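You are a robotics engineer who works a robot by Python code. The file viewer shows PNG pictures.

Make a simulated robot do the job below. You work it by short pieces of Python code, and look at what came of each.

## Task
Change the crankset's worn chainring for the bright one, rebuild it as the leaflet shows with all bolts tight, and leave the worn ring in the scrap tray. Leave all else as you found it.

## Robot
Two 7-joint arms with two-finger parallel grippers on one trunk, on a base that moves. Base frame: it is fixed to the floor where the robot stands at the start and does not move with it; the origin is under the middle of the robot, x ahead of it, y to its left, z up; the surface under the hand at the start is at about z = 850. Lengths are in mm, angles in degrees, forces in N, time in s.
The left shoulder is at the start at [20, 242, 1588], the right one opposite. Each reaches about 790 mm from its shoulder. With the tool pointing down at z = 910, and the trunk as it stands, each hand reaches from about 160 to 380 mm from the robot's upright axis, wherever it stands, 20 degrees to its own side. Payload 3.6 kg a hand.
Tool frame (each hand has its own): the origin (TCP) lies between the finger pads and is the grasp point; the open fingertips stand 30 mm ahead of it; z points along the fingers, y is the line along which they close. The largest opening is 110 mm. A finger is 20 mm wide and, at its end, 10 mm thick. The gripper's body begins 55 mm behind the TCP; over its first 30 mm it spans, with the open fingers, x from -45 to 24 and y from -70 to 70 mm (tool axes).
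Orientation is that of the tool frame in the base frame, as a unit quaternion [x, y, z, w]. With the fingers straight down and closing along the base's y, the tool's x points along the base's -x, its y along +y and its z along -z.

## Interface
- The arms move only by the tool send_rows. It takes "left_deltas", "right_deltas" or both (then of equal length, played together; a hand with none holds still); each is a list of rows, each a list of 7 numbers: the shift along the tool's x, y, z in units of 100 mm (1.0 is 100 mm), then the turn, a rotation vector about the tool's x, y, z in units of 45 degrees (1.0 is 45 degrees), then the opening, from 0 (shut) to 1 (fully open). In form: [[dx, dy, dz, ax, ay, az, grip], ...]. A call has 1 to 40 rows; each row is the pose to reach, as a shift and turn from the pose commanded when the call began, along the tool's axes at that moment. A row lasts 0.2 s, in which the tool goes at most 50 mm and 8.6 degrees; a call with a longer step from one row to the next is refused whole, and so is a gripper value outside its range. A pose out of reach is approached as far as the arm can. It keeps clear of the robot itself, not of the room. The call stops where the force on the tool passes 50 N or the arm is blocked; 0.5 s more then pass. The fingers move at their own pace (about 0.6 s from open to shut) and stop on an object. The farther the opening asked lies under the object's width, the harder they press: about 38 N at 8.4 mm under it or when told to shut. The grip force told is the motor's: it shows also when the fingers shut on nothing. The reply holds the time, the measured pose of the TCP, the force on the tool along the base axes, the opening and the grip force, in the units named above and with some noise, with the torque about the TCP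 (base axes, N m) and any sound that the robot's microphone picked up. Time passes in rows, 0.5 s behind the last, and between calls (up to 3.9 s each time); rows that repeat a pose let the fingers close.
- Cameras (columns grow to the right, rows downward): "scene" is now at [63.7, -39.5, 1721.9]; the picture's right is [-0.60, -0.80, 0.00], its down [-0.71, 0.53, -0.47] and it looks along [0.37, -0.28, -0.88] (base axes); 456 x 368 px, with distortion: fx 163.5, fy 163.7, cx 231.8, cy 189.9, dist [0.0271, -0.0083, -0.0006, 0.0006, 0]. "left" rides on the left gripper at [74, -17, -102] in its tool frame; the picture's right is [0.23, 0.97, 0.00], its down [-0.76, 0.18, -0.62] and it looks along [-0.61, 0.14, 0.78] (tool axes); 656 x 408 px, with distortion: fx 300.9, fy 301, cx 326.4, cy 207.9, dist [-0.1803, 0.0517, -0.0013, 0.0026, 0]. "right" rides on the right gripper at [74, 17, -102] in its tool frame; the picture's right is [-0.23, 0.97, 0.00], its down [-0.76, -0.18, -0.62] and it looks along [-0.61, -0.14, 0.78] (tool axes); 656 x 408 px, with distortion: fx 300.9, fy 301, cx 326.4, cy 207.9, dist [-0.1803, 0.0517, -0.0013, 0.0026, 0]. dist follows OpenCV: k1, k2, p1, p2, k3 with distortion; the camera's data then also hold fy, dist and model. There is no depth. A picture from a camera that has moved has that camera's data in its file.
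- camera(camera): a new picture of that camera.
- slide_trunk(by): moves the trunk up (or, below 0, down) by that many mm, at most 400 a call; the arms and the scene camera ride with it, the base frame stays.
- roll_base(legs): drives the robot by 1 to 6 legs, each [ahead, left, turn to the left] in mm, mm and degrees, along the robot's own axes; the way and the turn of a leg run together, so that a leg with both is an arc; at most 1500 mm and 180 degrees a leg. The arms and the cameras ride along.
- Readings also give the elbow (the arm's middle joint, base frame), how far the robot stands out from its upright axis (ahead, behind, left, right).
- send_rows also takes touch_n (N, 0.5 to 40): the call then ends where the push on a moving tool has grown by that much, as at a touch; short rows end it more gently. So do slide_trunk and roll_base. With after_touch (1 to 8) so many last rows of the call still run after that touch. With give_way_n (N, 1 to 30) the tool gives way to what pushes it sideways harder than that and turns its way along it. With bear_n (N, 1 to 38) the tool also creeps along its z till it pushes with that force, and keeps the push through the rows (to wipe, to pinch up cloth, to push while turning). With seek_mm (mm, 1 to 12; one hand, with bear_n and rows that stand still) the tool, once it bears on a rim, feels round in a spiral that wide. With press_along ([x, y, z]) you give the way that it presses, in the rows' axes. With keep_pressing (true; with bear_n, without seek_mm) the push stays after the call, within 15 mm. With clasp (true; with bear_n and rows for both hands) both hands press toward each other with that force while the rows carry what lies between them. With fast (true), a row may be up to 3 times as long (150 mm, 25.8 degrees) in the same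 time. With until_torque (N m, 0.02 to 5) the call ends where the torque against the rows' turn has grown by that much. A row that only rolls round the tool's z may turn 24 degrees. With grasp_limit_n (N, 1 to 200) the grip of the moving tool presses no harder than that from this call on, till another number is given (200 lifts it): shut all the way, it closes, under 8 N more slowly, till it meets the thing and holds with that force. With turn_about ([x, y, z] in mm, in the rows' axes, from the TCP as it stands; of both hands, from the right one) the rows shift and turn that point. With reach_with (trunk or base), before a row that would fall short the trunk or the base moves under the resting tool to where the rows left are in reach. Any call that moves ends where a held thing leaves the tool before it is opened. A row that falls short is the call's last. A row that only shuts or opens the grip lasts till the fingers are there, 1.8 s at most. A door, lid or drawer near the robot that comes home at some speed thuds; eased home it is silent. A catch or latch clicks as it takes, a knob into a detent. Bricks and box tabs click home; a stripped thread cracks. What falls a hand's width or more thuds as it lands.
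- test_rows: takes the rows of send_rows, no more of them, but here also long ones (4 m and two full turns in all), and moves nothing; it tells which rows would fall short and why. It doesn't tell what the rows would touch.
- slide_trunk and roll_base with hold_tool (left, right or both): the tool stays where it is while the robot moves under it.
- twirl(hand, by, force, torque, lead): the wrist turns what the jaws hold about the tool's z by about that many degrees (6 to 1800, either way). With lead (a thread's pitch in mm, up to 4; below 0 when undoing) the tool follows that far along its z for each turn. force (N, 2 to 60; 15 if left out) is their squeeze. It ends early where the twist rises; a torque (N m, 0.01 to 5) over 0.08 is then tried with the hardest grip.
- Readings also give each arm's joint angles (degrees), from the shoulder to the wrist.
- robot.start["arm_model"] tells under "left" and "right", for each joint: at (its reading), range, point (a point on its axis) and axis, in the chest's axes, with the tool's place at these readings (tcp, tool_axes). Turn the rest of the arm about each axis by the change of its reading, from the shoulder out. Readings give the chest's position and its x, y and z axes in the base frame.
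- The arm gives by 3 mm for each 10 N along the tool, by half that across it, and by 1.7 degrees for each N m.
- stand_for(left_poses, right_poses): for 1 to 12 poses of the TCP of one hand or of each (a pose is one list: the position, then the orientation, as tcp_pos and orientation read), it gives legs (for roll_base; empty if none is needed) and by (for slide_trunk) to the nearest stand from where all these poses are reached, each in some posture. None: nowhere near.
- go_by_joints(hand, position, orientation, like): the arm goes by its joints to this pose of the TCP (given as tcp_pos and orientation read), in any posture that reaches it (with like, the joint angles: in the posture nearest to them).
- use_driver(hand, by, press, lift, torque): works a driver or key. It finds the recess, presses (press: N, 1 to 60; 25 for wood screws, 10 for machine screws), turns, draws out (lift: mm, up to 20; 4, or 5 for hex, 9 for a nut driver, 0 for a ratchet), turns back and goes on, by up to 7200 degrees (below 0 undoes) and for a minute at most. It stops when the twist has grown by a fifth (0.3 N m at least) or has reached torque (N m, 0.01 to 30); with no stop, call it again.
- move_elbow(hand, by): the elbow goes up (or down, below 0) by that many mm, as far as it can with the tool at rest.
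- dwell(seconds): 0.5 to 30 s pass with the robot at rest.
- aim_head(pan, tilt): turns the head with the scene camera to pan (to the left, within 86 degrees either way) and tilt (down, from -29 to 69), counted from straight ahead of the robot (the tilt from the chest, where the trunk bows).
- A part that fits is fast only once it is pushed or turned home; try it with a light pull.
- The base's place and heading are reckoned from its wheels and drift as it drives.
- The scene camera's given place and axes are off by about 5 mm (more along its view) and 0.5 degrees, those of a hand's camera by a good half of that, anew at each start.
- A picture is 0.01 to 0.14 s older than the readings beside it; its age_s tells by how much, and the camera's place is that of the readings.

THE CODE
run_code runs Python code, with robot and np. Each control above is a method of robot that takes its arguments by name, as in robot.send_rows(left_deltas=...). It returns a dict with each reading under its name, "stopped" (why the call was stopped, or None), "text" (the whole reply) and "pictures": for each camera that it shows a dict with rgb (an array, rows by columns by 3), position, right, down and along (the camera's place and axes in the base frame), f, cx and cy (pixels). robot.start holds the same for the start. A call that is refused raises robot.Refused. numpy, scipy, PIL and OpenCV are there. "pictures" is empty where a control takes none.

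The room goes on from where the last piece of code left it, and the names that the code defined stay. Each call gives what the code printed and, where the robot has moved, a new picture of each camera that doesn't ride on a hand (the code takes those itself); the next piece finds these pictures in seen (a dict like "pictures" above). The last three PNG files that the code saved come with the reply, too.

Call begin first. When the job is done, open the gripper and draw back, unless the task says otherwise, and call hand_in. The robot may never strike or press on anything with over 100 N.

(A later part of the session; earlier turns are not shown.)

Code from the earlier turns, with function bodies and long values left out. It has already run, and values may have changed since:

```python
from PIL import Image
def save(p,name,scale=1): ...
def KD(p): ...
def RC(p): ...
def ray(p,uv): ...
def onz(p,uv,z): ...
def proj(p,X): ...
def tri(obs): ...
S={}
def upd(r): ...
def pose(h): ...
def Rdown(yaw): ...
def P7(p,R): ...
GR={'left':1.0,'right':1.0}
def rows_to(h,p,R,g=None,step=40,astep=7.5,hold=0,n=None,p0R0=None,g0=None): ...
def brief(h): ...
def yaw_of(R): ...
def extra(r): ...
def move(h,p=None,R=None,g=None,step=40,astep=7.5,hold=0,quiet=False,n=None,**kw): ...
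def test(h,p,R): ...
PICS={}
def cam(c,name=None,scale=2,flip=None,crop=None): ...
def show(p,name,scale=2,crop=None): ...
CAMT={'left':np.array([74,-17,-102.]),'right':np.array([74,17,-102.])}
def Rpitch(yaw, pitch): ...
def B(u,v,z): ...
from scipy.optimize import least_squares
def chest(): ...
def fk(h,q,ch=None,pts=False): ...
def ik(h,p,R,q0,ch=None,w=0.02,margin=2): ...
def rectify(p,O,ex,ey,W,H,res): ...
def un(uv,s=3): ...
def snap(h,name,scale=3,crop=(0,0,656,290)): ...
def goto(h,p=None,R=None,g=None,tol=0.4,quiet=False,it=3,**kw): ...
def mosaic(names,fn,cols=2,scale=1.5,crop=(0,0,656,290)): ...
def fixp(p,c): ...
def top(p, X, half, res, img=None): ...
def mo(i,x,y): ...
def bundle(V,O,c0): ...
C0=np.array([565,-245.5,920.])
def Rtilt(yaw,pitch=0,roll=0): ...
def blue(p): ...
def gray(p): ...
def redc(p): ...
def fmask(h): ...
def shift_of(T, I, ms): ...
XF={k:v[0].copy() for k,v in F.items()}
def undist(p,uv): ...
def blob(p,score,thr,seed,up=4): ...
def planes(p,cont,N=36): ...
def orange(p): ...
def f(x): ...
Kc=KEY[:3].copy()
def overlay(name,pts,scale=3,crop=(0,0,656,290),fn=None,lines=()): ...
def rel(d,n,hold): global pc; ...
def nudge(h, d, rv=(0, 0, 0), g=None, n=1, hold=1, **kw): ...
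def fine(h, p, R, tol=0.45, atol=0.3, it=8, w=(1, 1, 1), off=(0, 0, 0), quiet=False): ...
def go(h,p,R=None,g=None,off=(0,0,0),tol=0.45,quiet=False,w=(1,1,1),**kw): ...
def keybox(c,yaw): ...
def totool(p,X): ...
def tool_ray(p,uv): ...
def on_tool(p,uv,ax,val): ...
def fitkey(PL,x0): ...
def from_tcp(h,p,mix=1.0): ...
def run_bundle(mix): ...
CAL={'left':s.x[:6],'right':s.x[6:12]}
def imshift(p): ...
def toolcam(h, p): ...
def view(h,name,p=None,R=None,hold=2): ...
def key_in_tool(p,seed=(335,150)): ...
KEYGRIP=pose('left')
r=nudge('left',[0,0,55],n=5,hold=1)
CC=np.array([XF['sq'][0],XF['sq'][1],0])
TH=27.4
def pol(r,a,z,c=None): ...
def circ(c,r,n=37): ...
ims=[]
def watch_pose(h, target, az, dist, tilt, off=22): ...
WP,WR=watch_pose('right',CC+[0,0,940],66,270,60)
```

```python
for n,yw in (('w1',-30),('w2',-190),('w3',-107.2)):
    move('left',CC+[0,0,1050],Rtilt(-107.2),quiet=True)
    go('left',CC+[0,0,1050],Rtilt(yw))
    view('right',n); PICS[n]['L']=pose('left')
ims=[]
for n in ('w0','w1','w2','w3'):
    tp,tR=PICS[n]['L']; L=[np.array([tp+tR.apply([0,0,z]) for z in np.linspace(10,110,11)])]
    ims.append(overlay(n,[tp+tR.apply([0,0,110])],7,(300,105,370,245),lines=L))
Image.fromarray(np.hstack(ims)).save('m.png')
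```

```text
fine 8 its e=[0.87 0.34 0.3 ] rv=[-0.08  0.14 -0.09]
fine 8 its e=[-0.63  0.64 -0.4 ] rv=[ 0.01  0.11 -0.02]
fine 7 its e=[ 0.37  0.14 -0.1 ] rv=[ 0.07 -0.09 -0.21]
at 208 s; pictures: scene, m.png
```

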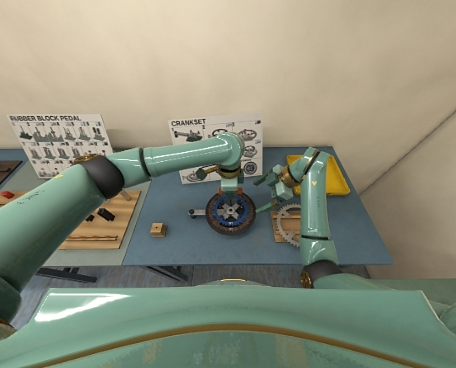

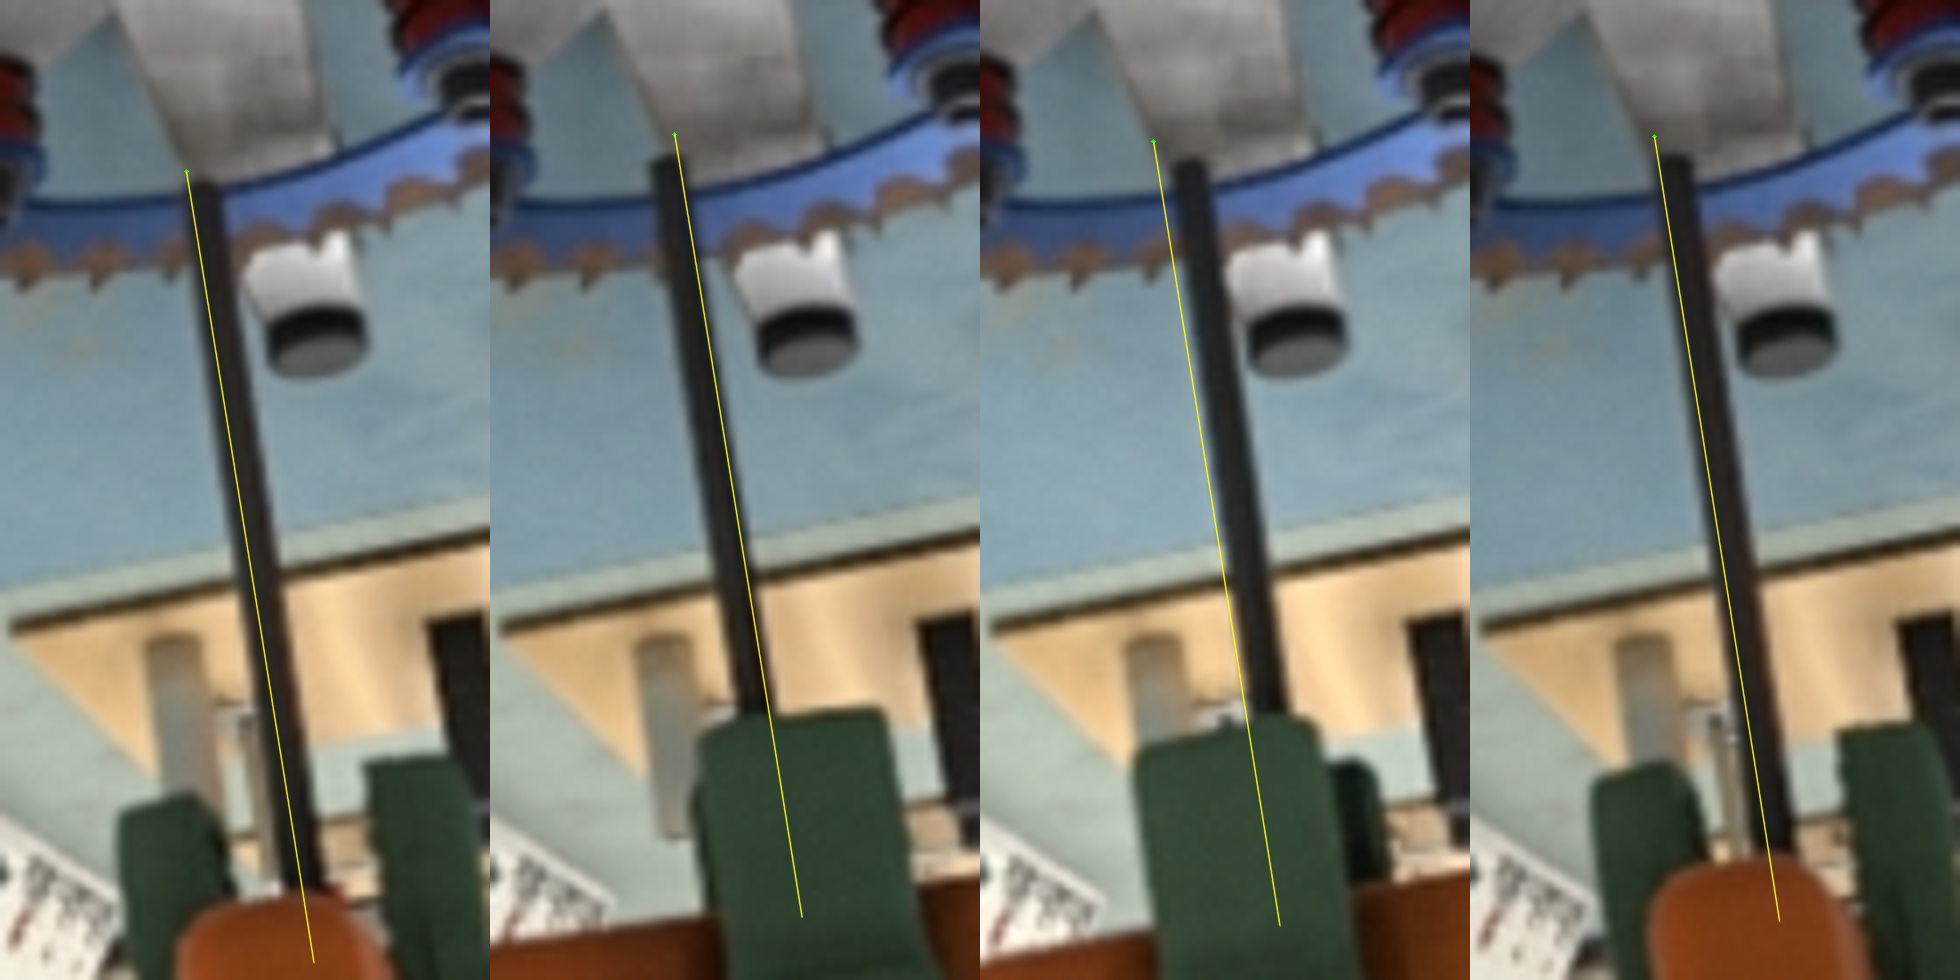

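```python
obs=[('w0',(203,187),(299,880)),('w1',(177,162),(263,700)),('w2',(210,165),(287,700)),('w3',(205,160),(300,840))]
def f(x):
    r=[]
    for n,a,b in obs:
        tp,tR=PICS[n]['L']; p=PICS['w0']
        bias=x[5]*np.array(p['right'])
        T=proj(p,tp+bias+tR.apply(x[:3]))[0]; U=proj(p,tp+bias+tR.apply([x[3],x[4],20]))[0]
        a=(np.array(a)+.5)/7-.5+[300,105]; b=(np.array(b)+.5)/7-.5+[300,105]
        d=(U-T)/np.linalg.norm(U-T)
        r+=list(T-a)+[np.cross(d,b-T)]
    return r
s=least_squares(f,[0,0,108,0,0,0]); print(s.x,s.fun)
TIP=s.x[:3].copy()
print(onz(PICS['k8'],np.array([467,273])/3+[170-.33,-.33],898), KEYGRIP[0])
print(tri([(PICS['k8'],np.array([467,273])/3+[170-.33,-.33]),(PICS['w0'],np.array([1177,520])/3-.33),(PICS['k2'],np.array([326,200])/3+[230-.33,-.33])]))
```

```text
[ -2.65  -1.16 105.66  -2.06   0.62   0.96] [ 0.13  0.39  0.31 -0.12 -0.09  0.38 -0.21  0.6   0.37 -0.48 -0.78 -0.41]
[587.38  62.41 898.  ] [588.7  62.3 965.8]
(array([586.32,  62.11, 897.76]), [1.3168452794697327, 1.1912691592534457, 1.8371095804773494])
at 208 s; pictures: none, as the robot has not moved
```

```python
move('left',CC+[0,0,1090],Rtilt(-107.2),quiet=True)
move('left',Kc+[0,0,110],quiet=True)
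go('left',KEYGRIP[0]+[0,0,46],KEYGRIP[1],tol=0.7)
view('left','k9'); show(PICS['k9'],'m',5,(260,40,400,200))
def seek(h,bear=6,seek=4,n=5,**kw):
    r=upd(robot.send_rows(**{h+'_deltas':[[0,0,0,0,0,0,GR[h]]]*n},bear_n=bear,seek_mm=seek,**kw)); print(brief(h),extra(r)); return r
r=move('left',pose('left')[0]+[0,0,-20],step=2,touch_n=3)
```

```text
fine 8 its e=[-0.6 -0.7 -1.3] rv=[ 0.    0.   -0.07]
left: p=[ 588.8   61.6 1002.5] zax=[0.0, 0.0, -1.0] yaw=-107.1 F=[-0.7, -0.1, 0.7] T=[0.01, 0.02, -0.01] gap=17.3 gf=38.1 stop=stopped in row 8 (left hand): the force on the tool changed by as much as was asked; the commanded pose now lies on the row's line, as far along as the tool got left joints allow a turn about the tool's z of: [160.0, -180.0] | stopped in row 8 (left hand): the force on the tool changed by as much as was asked; the commanded pose now lies on the row's line, as far along as the tool got
at 218 s; pictures: scene, m.png
```

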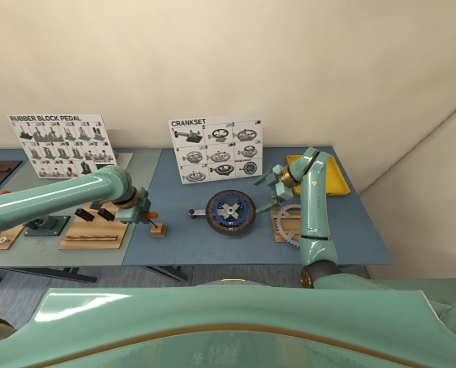

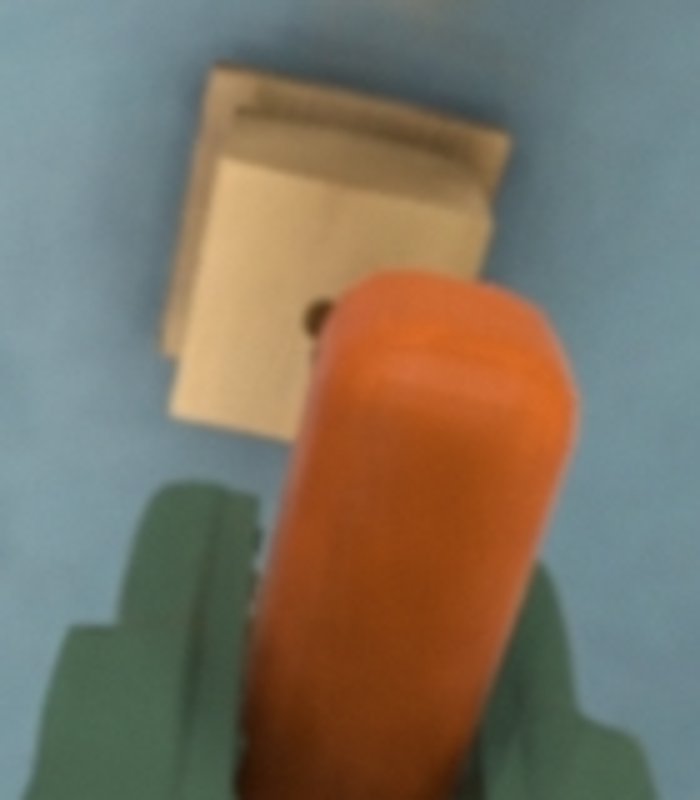

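```python
q=toolcam('left',PICS['k9']); zt=PICS['k9']['tcp'][0][2]-897
print('hole in tool',onz(q,(np.array([325,322])+.5)/5-.5+[260,40],zt),(proj(q,TIP)[0]-[260,40]+.5)*5)
r=seek('left',bear=5,seek=4)
view('left','k10'); show(PICS['k10'],'m',5,(260,40,400,200))
```

```text
hole in tool [ -1.56  -0.97 116.1 ] [321.96 354.13]
left: p=[589.   62.9 965.6] zax=[-0.013, -0.009, -1.0] yaw=-107.2 F=[-0.4, -1.2, 1.7] T=[0.04, 0.05, 0.03] gap=17.3 gf=38.0 stop=stopped in row 5 (left hand): it sank and bears again, or is held from two sides; the commanded pose is now the measured one left joints allow a turn about the tool's z of: [150.0, -190.0] | the left tool went since the first touch: [1.1, 2.3, -37.0] | stopped in row 5 (left hand): it sank and bears again, or is held from two sides; the commanded pose is now the measured one
at 226 s; pictures: scene, m.png
```

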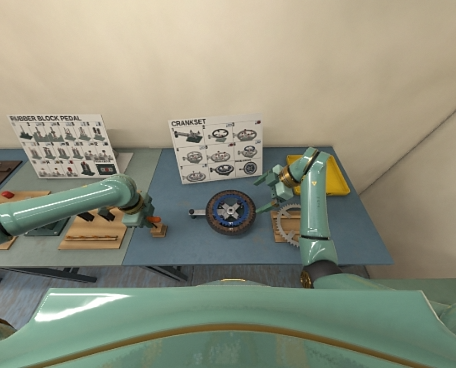

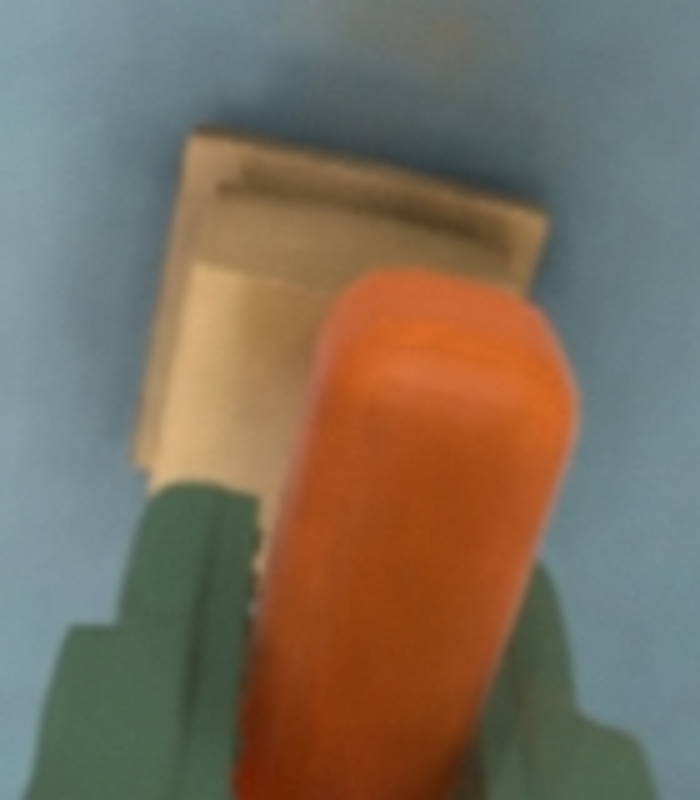

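```python
nudge('left',[0,0,0],g=0.45,hold=3)
Rk=Rtilt(-107.2)
go('left',KEYGRIP[0]+Rk.apply([-2.3,0,0]),Rk)
for i in range(5):
    k,e=key_in_tool(view('left','k11')); print(k,e,pose('left')[0])
    if abs(k[0]-1.8)<0.4 and abs(k[1]-0.3)<0.8: break
    nudge('left',Rk.apply([k[0]-1.8,k[1]-0.3,0])+[0,0,0.6*(965.8-pose('left')[0][2])])
r=nudge('left',[0,0,0],g=0,hold=5); print(brief('left'))
KEYGRIP=pose('left')
r=nudge('left',[0,0,45],n=8,hold=0)
r=nudge('left',[0,0,70],n=3,hold=0); print(brief('left'),extra(r))
def measure_tip(tag):
    move('left',CC+[0,0,1090],Rtilt(-107.2),quiet=True)
    ims=[]
    for i,yw in enumerate((-30,-107.2,-190)):
        go('left',CC+[0,0,1042],Rtilt(yw),tol=1.0,quiet=True); n=f'{tag}{i}'
        view('right',n); PICS[n]['L']=pose('left')
        tp,tR=PICS[n]['L']; L=[np.array([tp+tR.apply([0,0,z]) for z in np.linspace(10,105.7,11)])]
        ims.append(overlay(n,[],7,(300,105,370,245),lines=L))
    Image.fromarray(np.hstack(ims)).save('m.png')
measure_tip('wb')
```

```text
fine 8 its e=[-0.78  0.1   0.1 ] rv=[-0.07  0.09 -0.05]
[ 3.94  0.01 -0.61] 0.08099260217768213 [588.8  60.  965.7]
[ 2.72  0.62 -0.62] 0.08744101910882807 [588.9  60.1 964.8]
[ 2.72  0.38 -0.66] 0.09711416163255308 [587.5  60.3 966. ]
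[ 1.59 -1.09 -0.46] 0.07158184056409017 [590.3  60.7 964.7]
[ 1.07  0.64 -0.64] 0.10204049492466442 [589.1  62.9 967.2]
left: p=[586.5  61.7 965.7] zax=[0.001, -0.002, -1.0] yaw=-107.2 F=[0.6, -0.4, 0.3] T=[0.02, 0.03, 0.01] gap=17.1 gf=38.2 stop=None
left: p=[ 588.4   63.2 1080. ] zax=[0.002, 0.001, -1.0] yaw=-107.2 F=[-0.2, -0.4, -0.3] T=[-0.03, 0.0, 0.0] gap=17.1 gf=37.9 stop=None left joints allow a turn about the tool's z of: [170.0, -180.0]
at 259 s; pictures: scene, m.png
```

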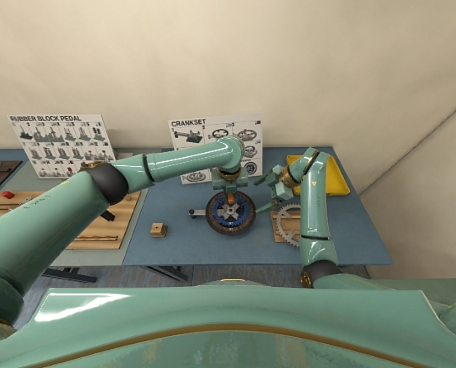

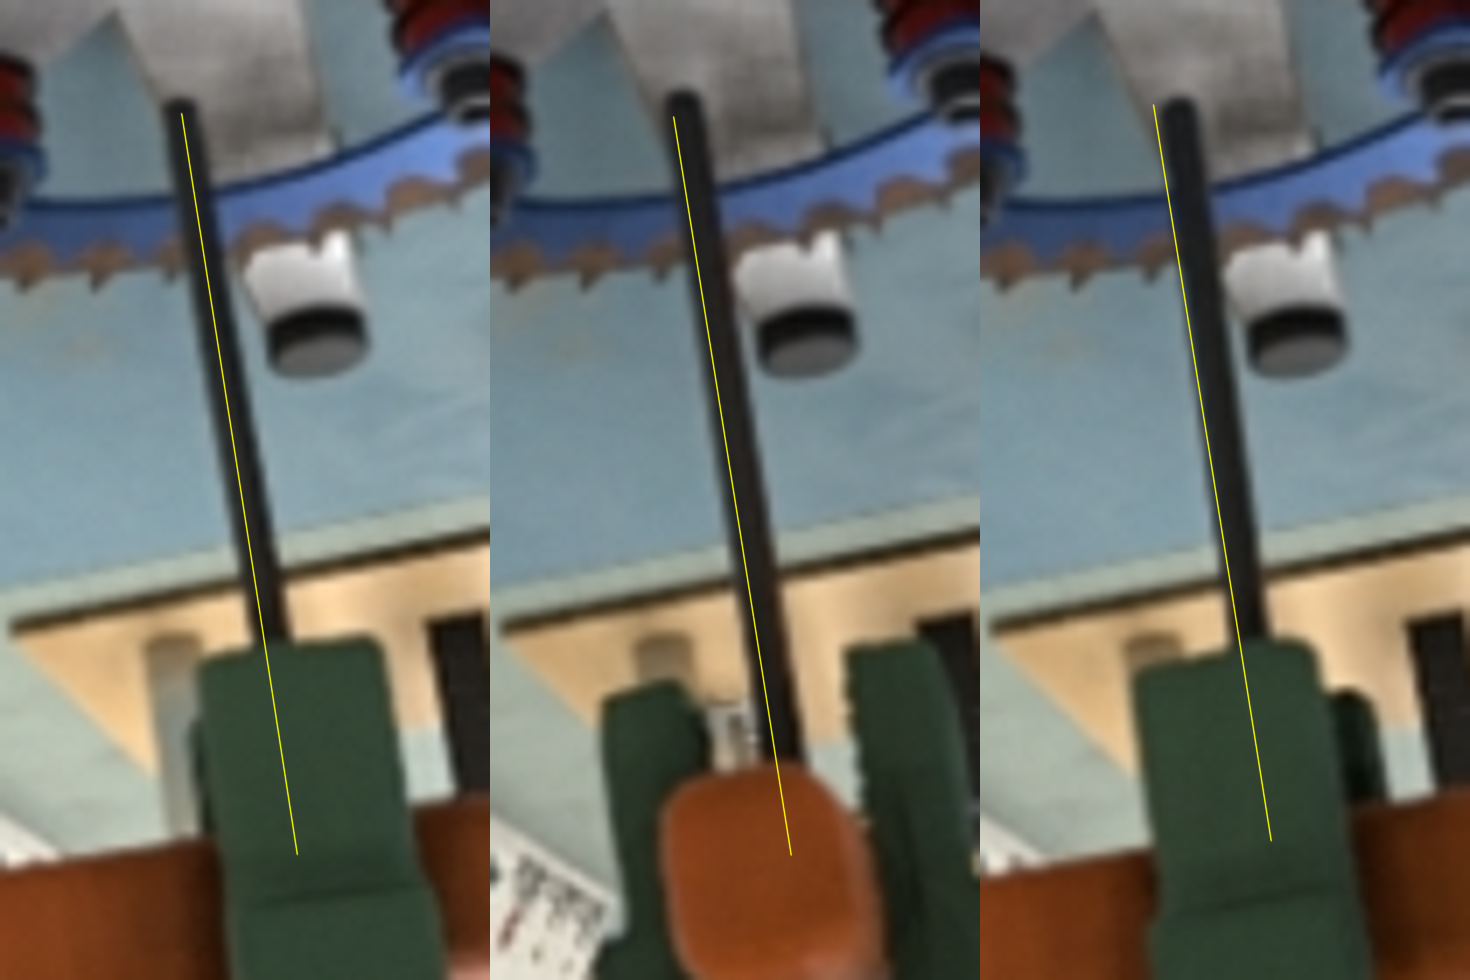

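```python
TIP=np.array([-1.2,-0.2,106.])
BOLT=[pol(52,TH+90*k,923.5) for k in range(4)]  # 0 far-left,1 near-left,2 near-right,3 far-right
Rk=Rtilt(-107.2)
def over_bolt(k,dz=5,yaw=-107.2,dxy=(0,0)):
    R=Rtilt(yaw); b=BOLT[k]+[dxy[0],dxy[1],0]
    p,_=pose('left')
    if p[2]<b[2]+TIP[2]+18: move('left',[p[0],p[1],b[2]+TIP[2]+20],quiet=True)
    move('left',b+[0,0,20]-R.apply(TIP),R,quiet=True)
    go('left',b+[0,0,dz],R,off=TIP,tol=0.7,step=10)
def check_tip(k,name='w',fn='m.png'):
    p=view('right',name); tp,tR=pose('left'); p['L']=(tp,tR)
    uv=proj(p,BOLT[k])[0].round().astype(int); cr=(uv[0]-35,uv[1]-30,uv[0]+35,uv[1]+40)
    return overlay(name,[tp+tR.apply(TIP)],10,cr,fn,lines=[circ(BOLT[k],4.5)])
over_bolt(1); check_tip(1)
```

```text
fine 3 its e=[-0.25  0.12  0.2 ] rv=[ 0.07 -0.09 -0.21]
at 264 s; pictures: scene, m.png
```

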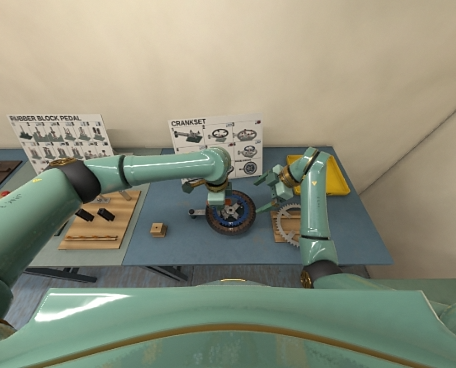

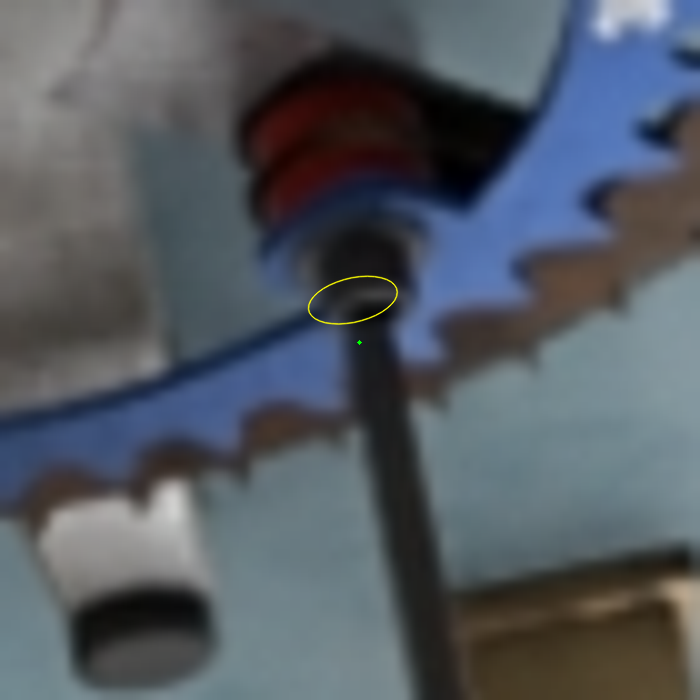

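```python
WP2,WR2=watch_pose('right',CC+[0,0,940],66,335,62)
print(test('right',WP2,WR2))
move('right',WP2,WR2)
r=upd(robot.use_driver(hand='left',by=-720,press=10,lift=5)); print(r['text'])
check_tip(1)
```

```text
every row is in reach
right: p=[ 497.7 -407.8 1066.1] zax=[0.201, 0.61, -0.766] yaw=71.8 F=[0.2, 0.8, 0.3] T=[0.02, 0.01, -0.01] gap=110.1 gf=0.1 stop=None right joints allow a turn about the tool's z of: [140.0, -210.0]
clock: 322.7
left_tcp_pos: [538.8, -200.6, 1038.1]
left_orientation: [-0.036, 0.999, 0.0, -0.006]
left_wrist_force: [0.0, 0.0, -0.3]
left_torque: [-0.03, -0.01, -0.02]
left_finger_gap: 17.1
left_grasp_force: 38.0
left_joint angles: [74.1, 20.0, -97.3, 97.9, 100.9, -95.1, 131.3]
left_elbow: [555.7, 82.2, 1288.7]
right_tcp_pos: [497.7, -407.6, 1066.1]
right_orientation: [-0.551, 0.761, 0.2, 0.277]
right_wrist_force: [0.5, -0.1, 0.1]
right_torque: [0.05, 0.01, -0.01]
right_finger_gap: 110.1
right_grasp_force: 0.1
right_joint angles: [18.6, 2.7, 5.2, 102.6, 160.3, 154.8, 40.8]
right_elbow: [216.3, -416.6, 1093.1]
trunk travel left (down, up): [-497.0, 266.0]
robot x, y, heading: [153.4, -123.3, -17.7]
stands out: [483.0, 320.0, 382.0, 340.0]
chest position: [166.4, -128.1, 1385.1]
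chest axes: [[0.9506, -0.3092, -0.0285], [0.3093, 0.951, -0.0001], [0.0271, -0.0087, 0.9996]]
head pan, tilt: [0.0, 54.9]
turned: -644.0
at 323 s; pictures: scene, m.png
```

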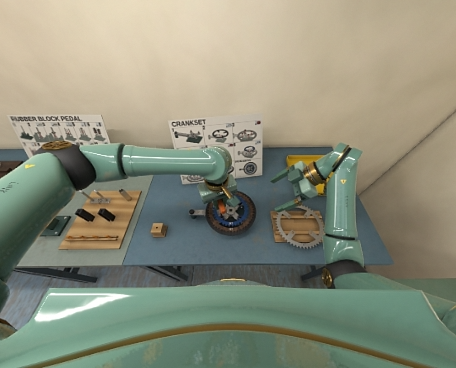

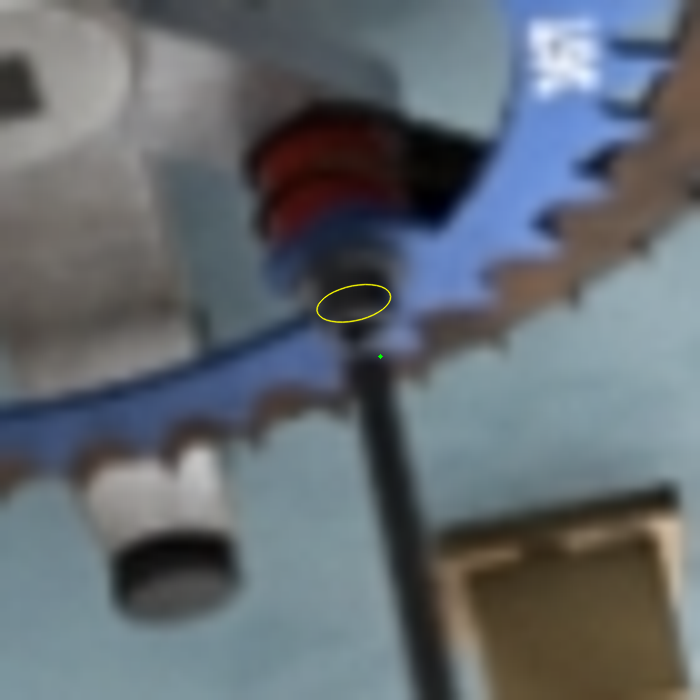

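```python
over_bolt(3); a=check_tip(3,fn=None)
Image.fromarray(a).save('m.png'); print(brief('left'),S['left_joint angles'])
```

```text
fine 8 its e=[-0.95  1.36 -0.1 ] rv=[0.   0.   0.05]
left: p=[ 590.4 -292.2 1034.6] zax=[0.0, 0.0, -1.0] yaw=-107.2 F=[0.5, -1.2, -0.6] T=[-0.01, -0.03, 0.01] gap=17.1 gf=37.8 stop=None [69.0, 2.1, -85.8, 67.1, 99.2, -101.5, 7.6]
at 333 s; pictures: scene, m.png
```

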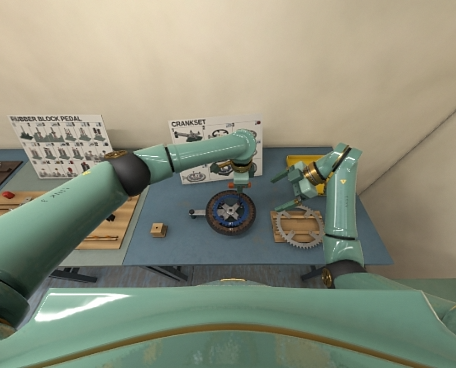

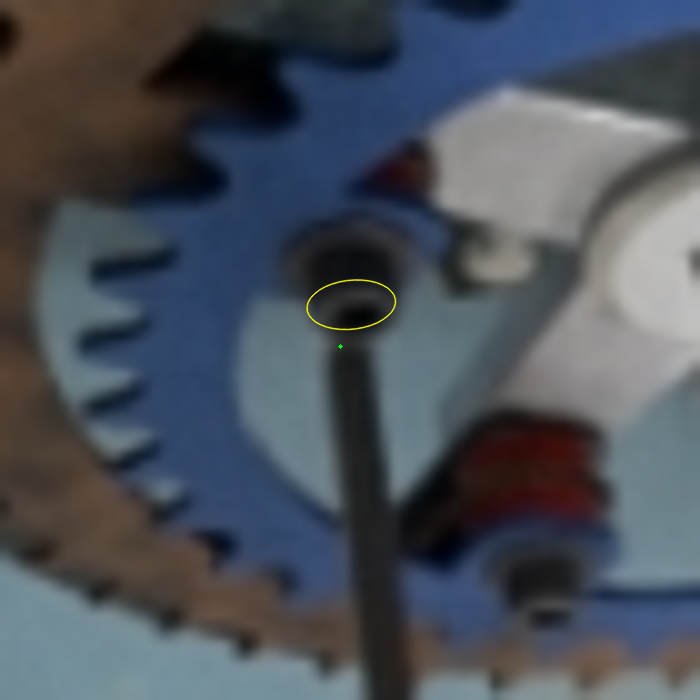

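```python
def drive(by,**kw):
    t=S['clock']; r=upd(robot.use_driver(hand='left',by=by,press=kw.pop('press',10),lift=kw.pop('lift',5),**kw)); print(round(S['clock']-t),'s',brief('left'),extra(r)); return r
drive(-600); a=check_tip(3,fn=None)
over_bolt(0); b=check_tip(0,fn=None)
Image.fromarray(np.hstack([a,b])).save('m.png')
```

```text
62 s left: p=[ 587.9 -292.  1036. ] zax=[-0.015, -0.007, -1.0] yaw=20.2 F=[-0.5, -0.4, -0.6] T=[0.0, -0.02, 0.02] gap=17.1 gf=38.0 stop=None turned: -401.0
fine 2 its e=[-0.64  0.14  0.2 ] rv=[-0.23  0.12 -0.05]
at 401 s; pictures: scene, m.png
```

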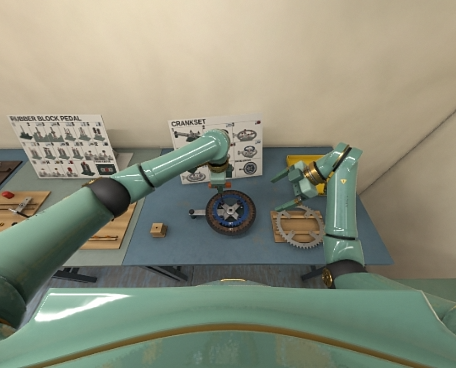

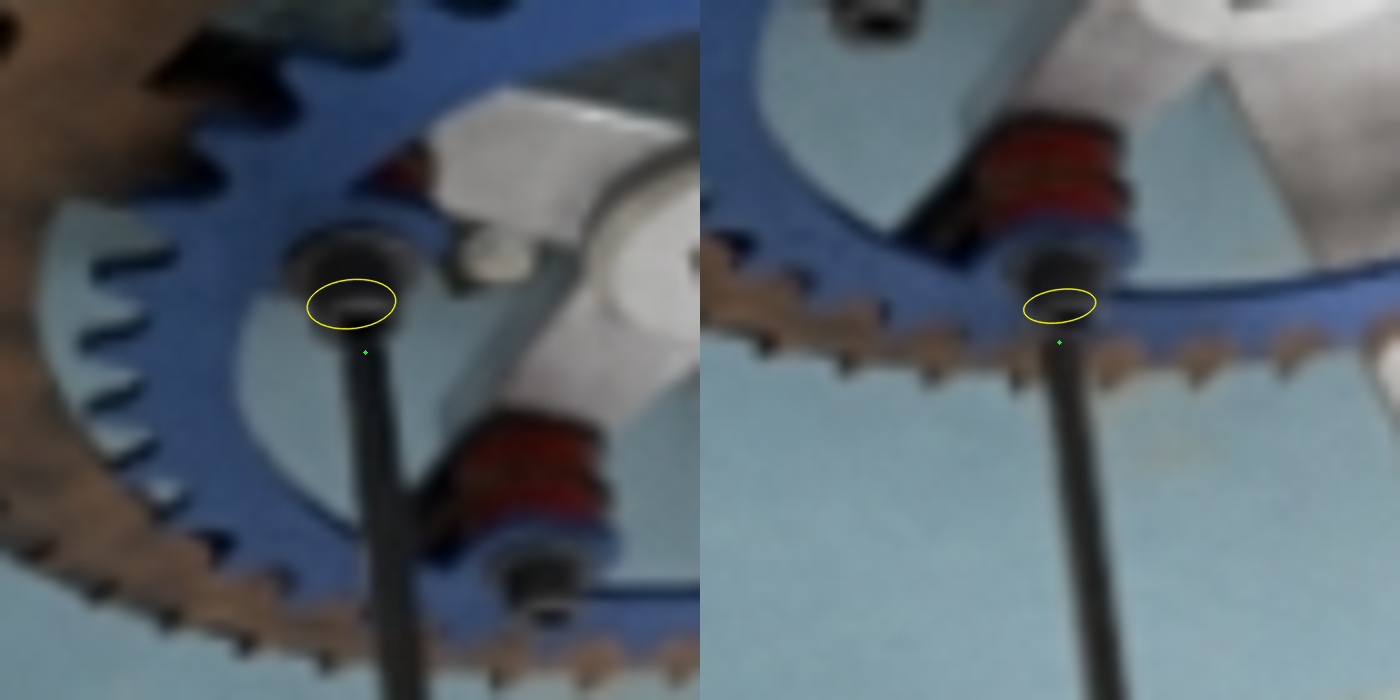

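```python
drive(-500); a=check_tip(0,fn=None)
move('right',WP2+np.array([-15,-35,10]),WR2,quiet=True)
over_bolt(2); b=check_tip(2,fn=None)
Image.fromarray(np.hstack([a,b])).save('m.png')
```

```text
48 s left: p=[ 609.4 -221.5 1031.1] zax=[-0.012, 0.011, -1.0] yaw=-25.1 F=[0.9, -1.3, -0.9] T=[-0.16, -0.05, 0.02] gap=17.1 gf=37.7 stop=None turned: -499.0
fine 8 its e=[0.43 0.41 0.7 ] rv=[0.12 0.23 0.05]
at 458 s; pictures: scene, m.png
```

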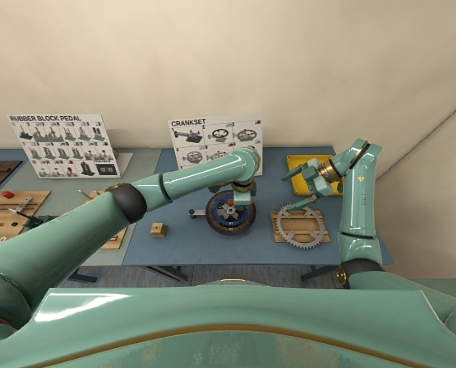

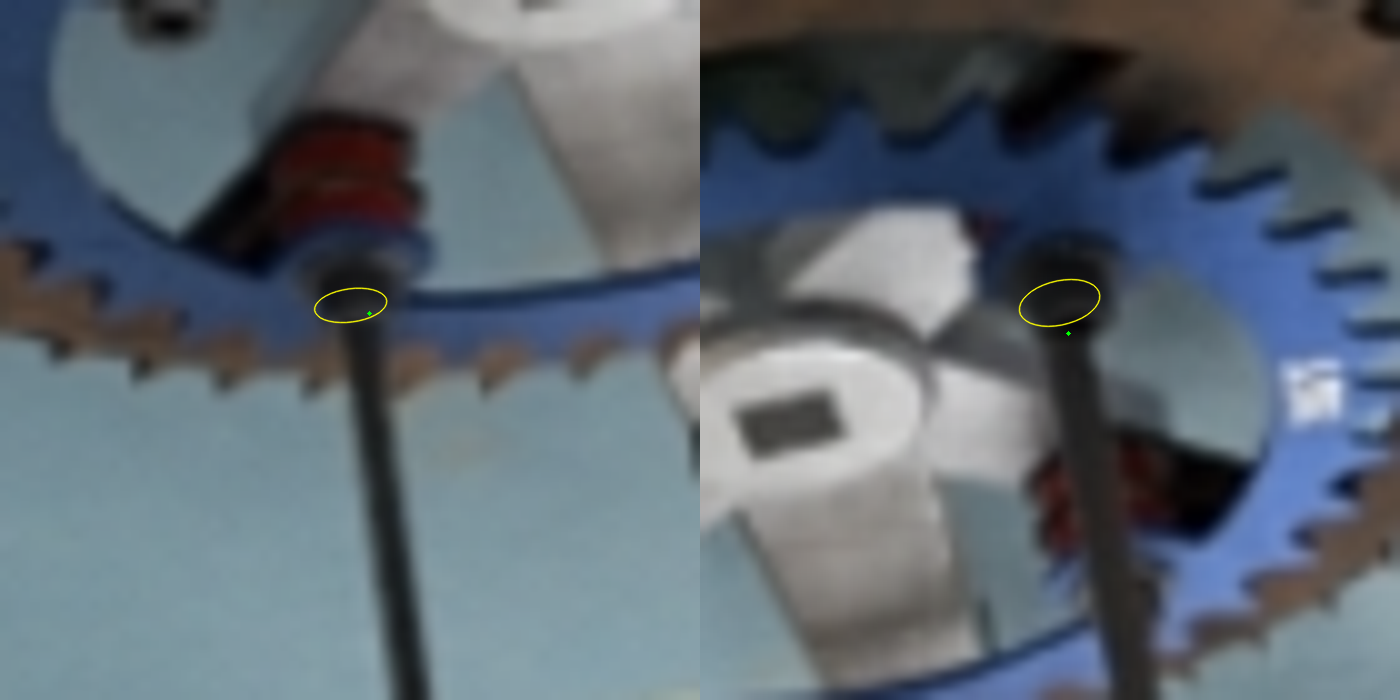

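```python
drive(-500); a=check_tip(2,fn=None)
nudge('left',[0,0,30],n=4); print(brief('left'))
p=view('right','w'); show(p,'m',7,(250,20,400,150))
```

```text
63 s left: p=[ 518.5 -269.9 1027.8] zax=[0.018, 0.003, -1.0] yaw=-175.6 F=[-0.4, 0.6, 0.8] T=[-0.02, 0.03, -0.01] gap=17.1 gf=38.1 stop=the bit has found no recess turned: 0.0 | stopped: the bit has found no recess
left: p=[ 518.5 -271.1 1058.7] zax=[0.016, 0.007, -1.0] yaw=-175.8 F=[-0.1, -0.5, -1.3] T=[0.02, -0.01, 0.0] gap=17.1 gf=37.6 stop=None
at 522 s; pictures: scene, m.png
```

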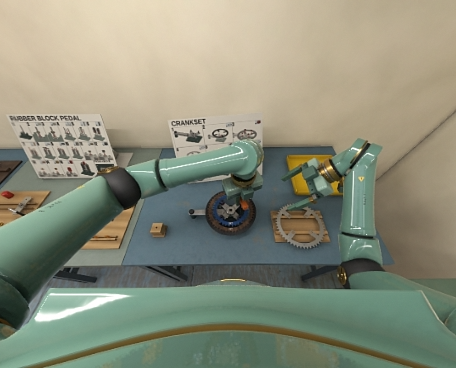

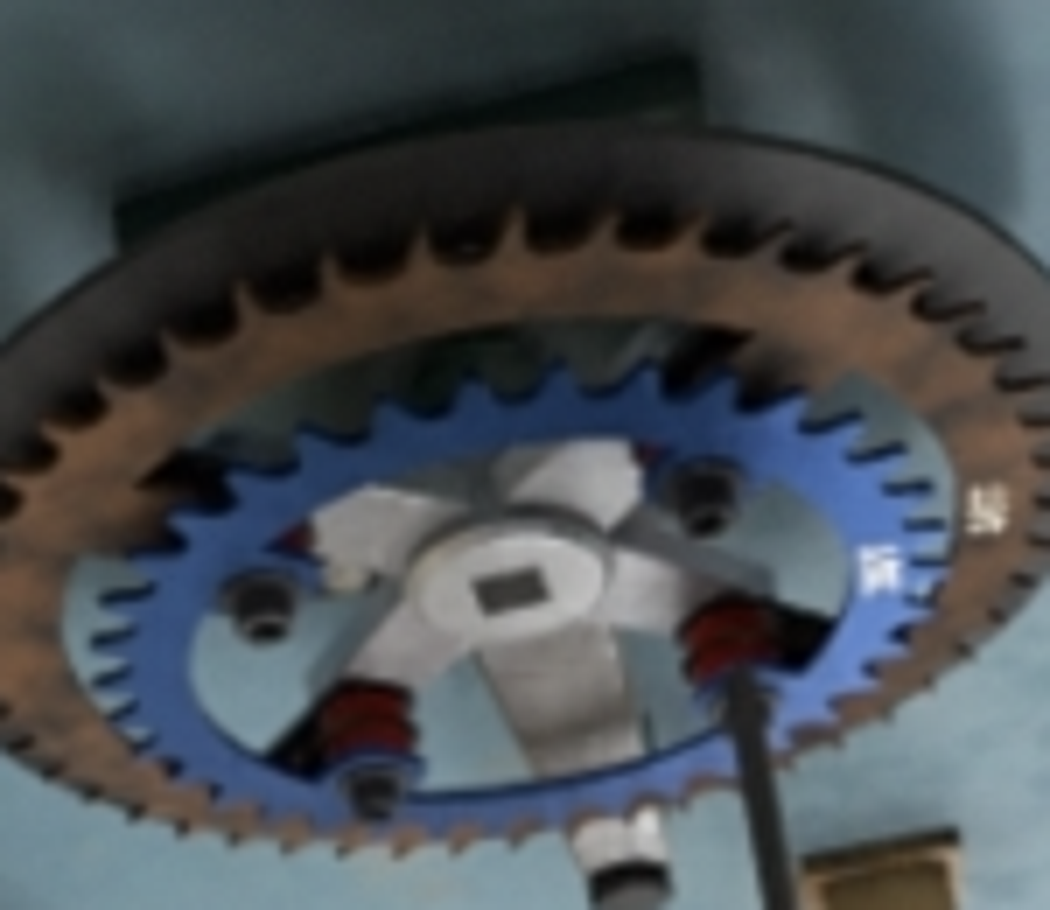

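```python
Image.fromarray(a).save('a.png')
move('left',CC+[0,0,1070],Rtilt(-107.2),quiet=True)
move('right',WP,WR,quiet=True)
view('left','k12'); print(key_in_tool(PICS['k12']),key_in_tool(PICS['k8']))
measure_tip('wc')
mosaic(['k8','k12'],'b.png',scale=3,crop=(250,50,420,290))
```

```text
(array([ 1.38,  1.2 , -2.51]), np.float64(0.1351916973948169)) (array([-0.82,  1.27, -2.65]), np.float64(0.1501788929515368))
at 537 s; pictures: scene, a.png, m.png, b.png
```

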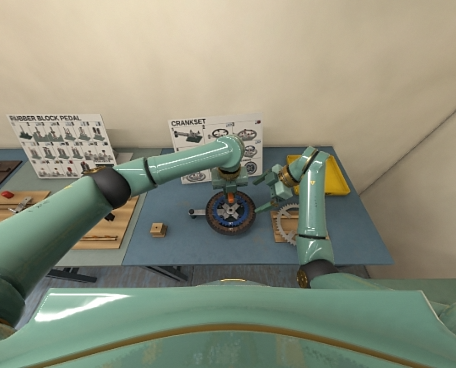

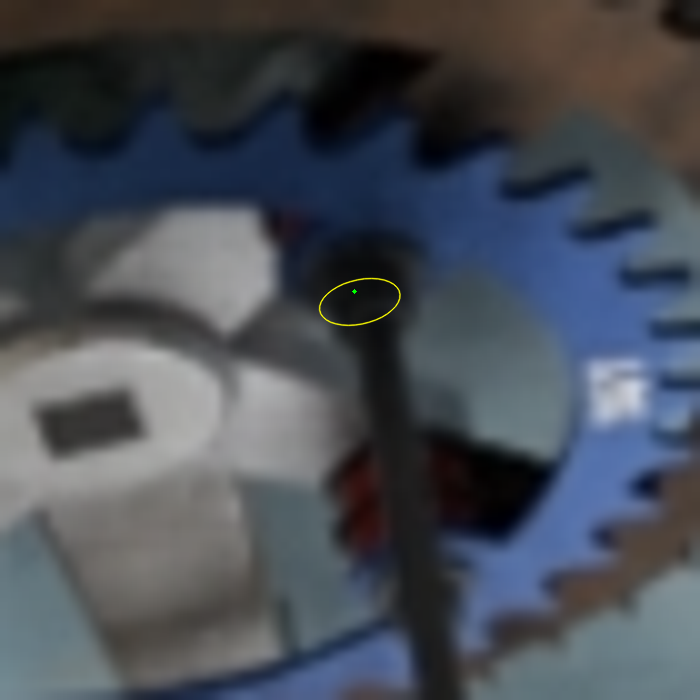

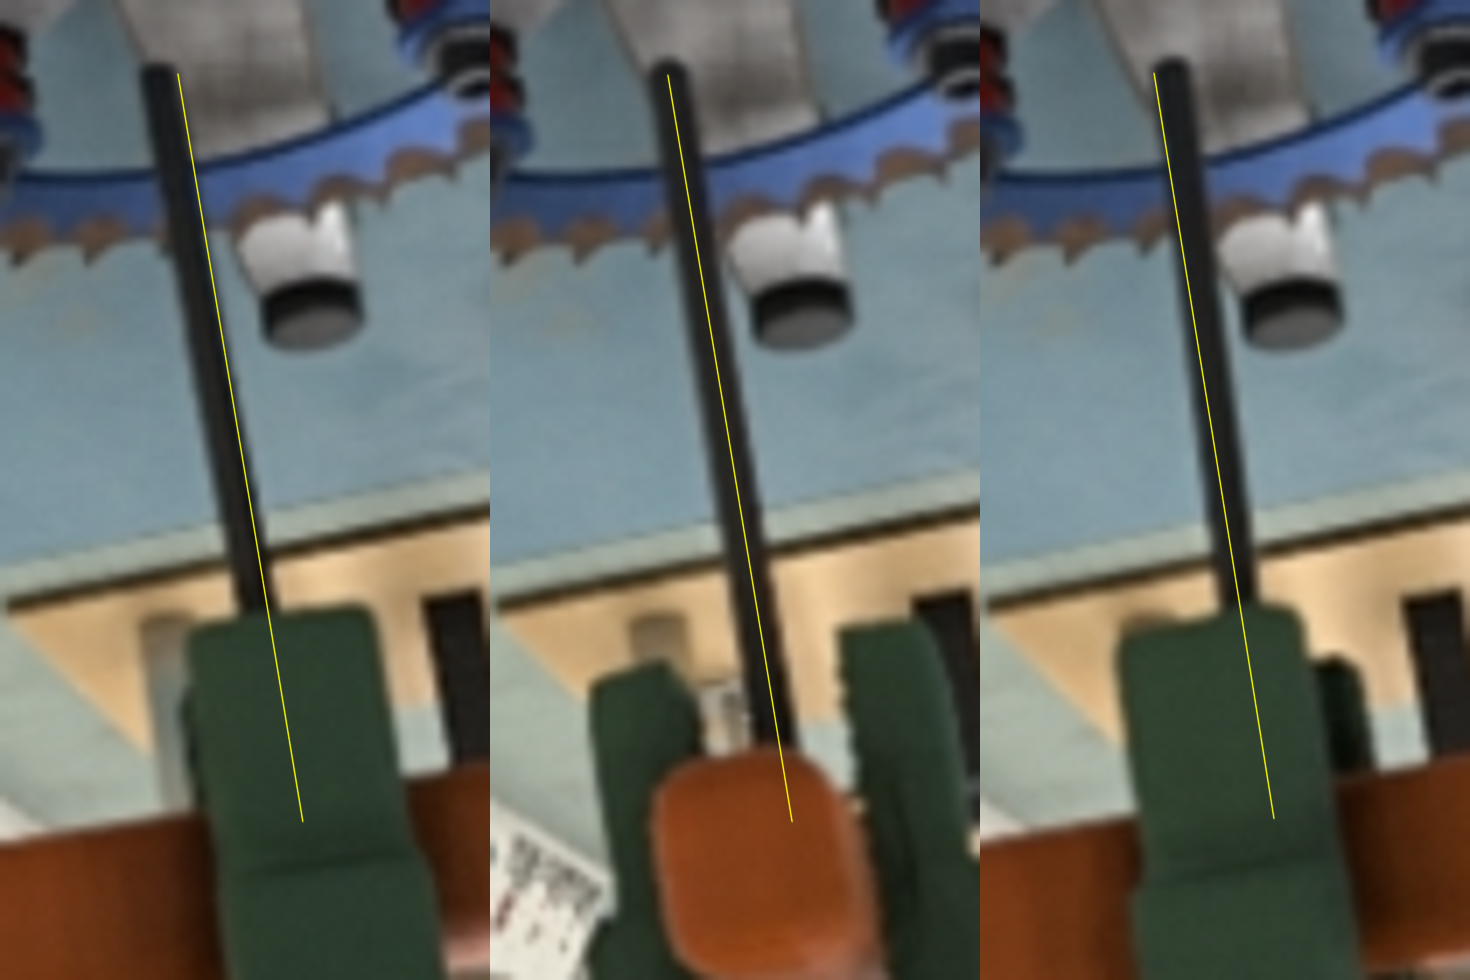

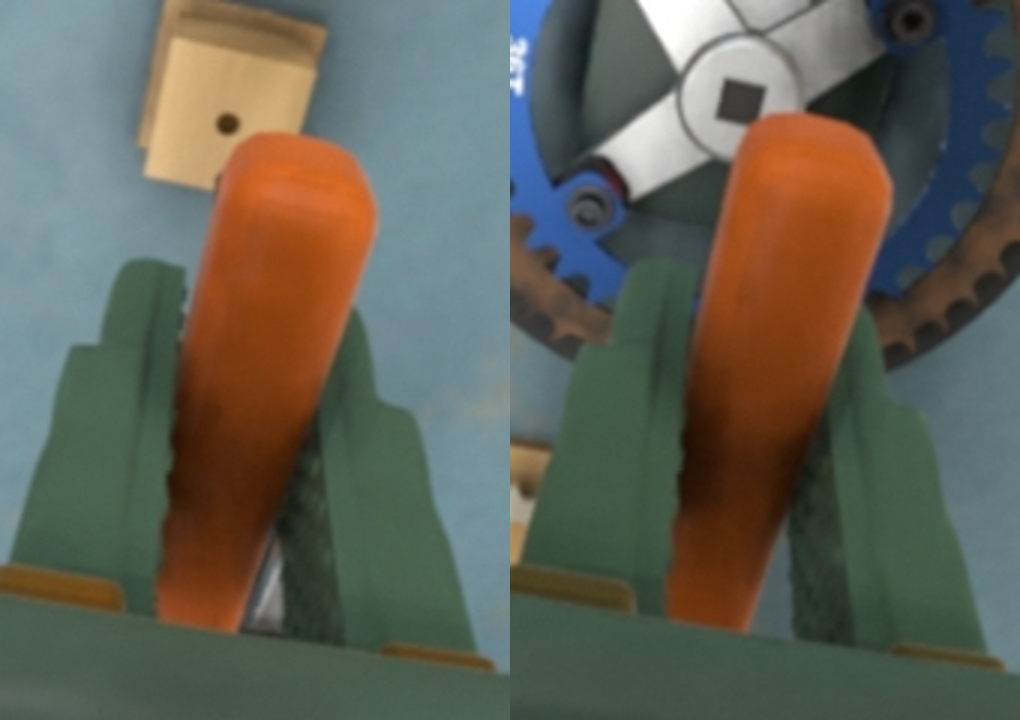

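```python
TIP=np.array([-2.1,0,105.7])
move('right',WP2+np.array([-15,-35,10]),WR2,quiet=True)
over_bolt(2,dz=6,yaw=-125); b=check_tip(2,fn=None)
drive(-500); a=check_tip(2,fn=None)
Image.fromarray(np.hstack([b,a])).save('m.png')
```

```text
fine 8 its e=[ 1.1  -0.46  0.5 ] rv=[-0.1  -0.05 -0.03]
39 s left: p=[ 519.1 -270.1 1030.6] zax=[0.013, 0.02, -1.0] yaw=-127.1 F=[-0.7, -1.6, -0.1] T=[-0.08, 0.07, 0.0] gap=17.1 gf=37.9 stop=None turned: -499.0
at 586 s; pictures: scene, m.png
```

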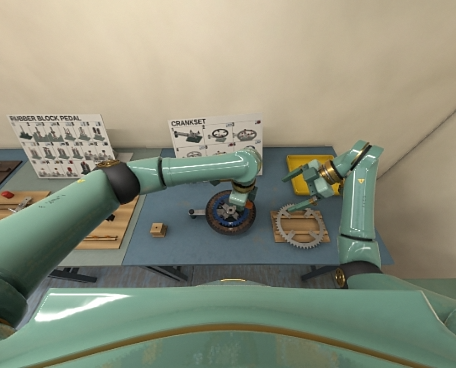

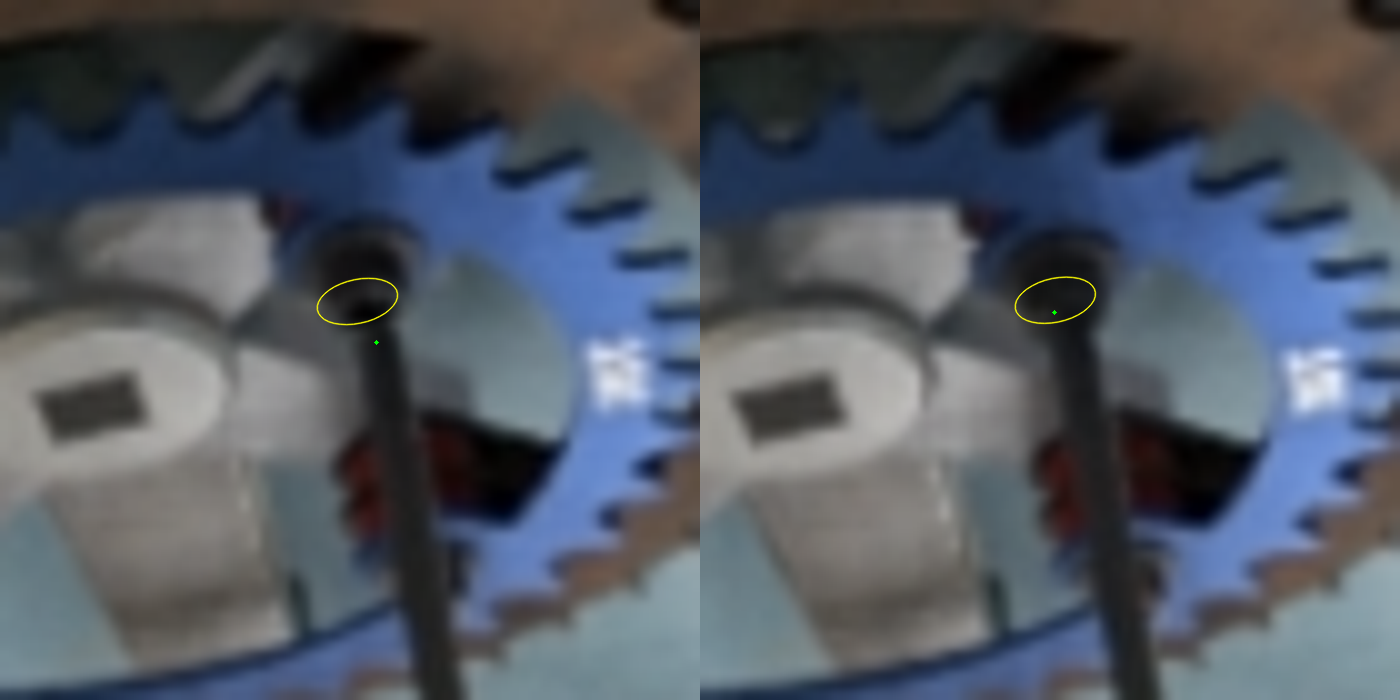

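```python
HOLE=np.array([588.0,61.3,897.])
def key_back():
    R=Rtilt(-107.2)
    p=pose('left')[0]
    if p[2]<1075: nudge('left',[0,0,1080-p[2]],n=6,hold=0)
    move('left',HOLE+[0,0,70]-R.apply(TIP),R,quiet=True)
    go('left',HOLE+[0,0,8],R,off=TIP,tol=0.8)
    r=move('left',pose('left')[0]+[0,0,-14],step=2,touch_n=3,quiet=True)
    r=seek('left',bear=5,seek=4)
key_back()
```

```text
fine 6 its e=[0.53 0.25 0.1 ] rv=[0.02 0.16 0.05]
left: p=[ 589.3   61.5 1002.6] zax=[0.003, -0.0, -1.0] yaw=-107.2 F=[0.0, -0.7, -0.6] T=[0.02, -0.03, -0.03] gap=17.1 gf=38.1 stop=stopped in row 6 (left hand): the force on the tool changed by as much as was asked; the commanded pose now lies on the row's line, as far along as the tool got left joints allow a turn about the tool's z of: [160.0, -180.0] | stopped in row 6 (left hand): the force on the tool changed by as much as was asked; the commanded pose now lies on the row's line, as far along as the tool got
left: p=[588.2  61.1 965.7] zax=[0.006, -0.001, -1.0] yaw=-107.0 F=[0.2, -0.2, 2.8] T=[0.06, -0.03, 0.01] gap=17.2 gf=37.4 stop=None left joints allow a turn about the tool's z of: [150.0, -180.0] | the left tool went since the first touch: [-0.3, -1.1, 0.0]
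at 619 s; pictures: scene
```

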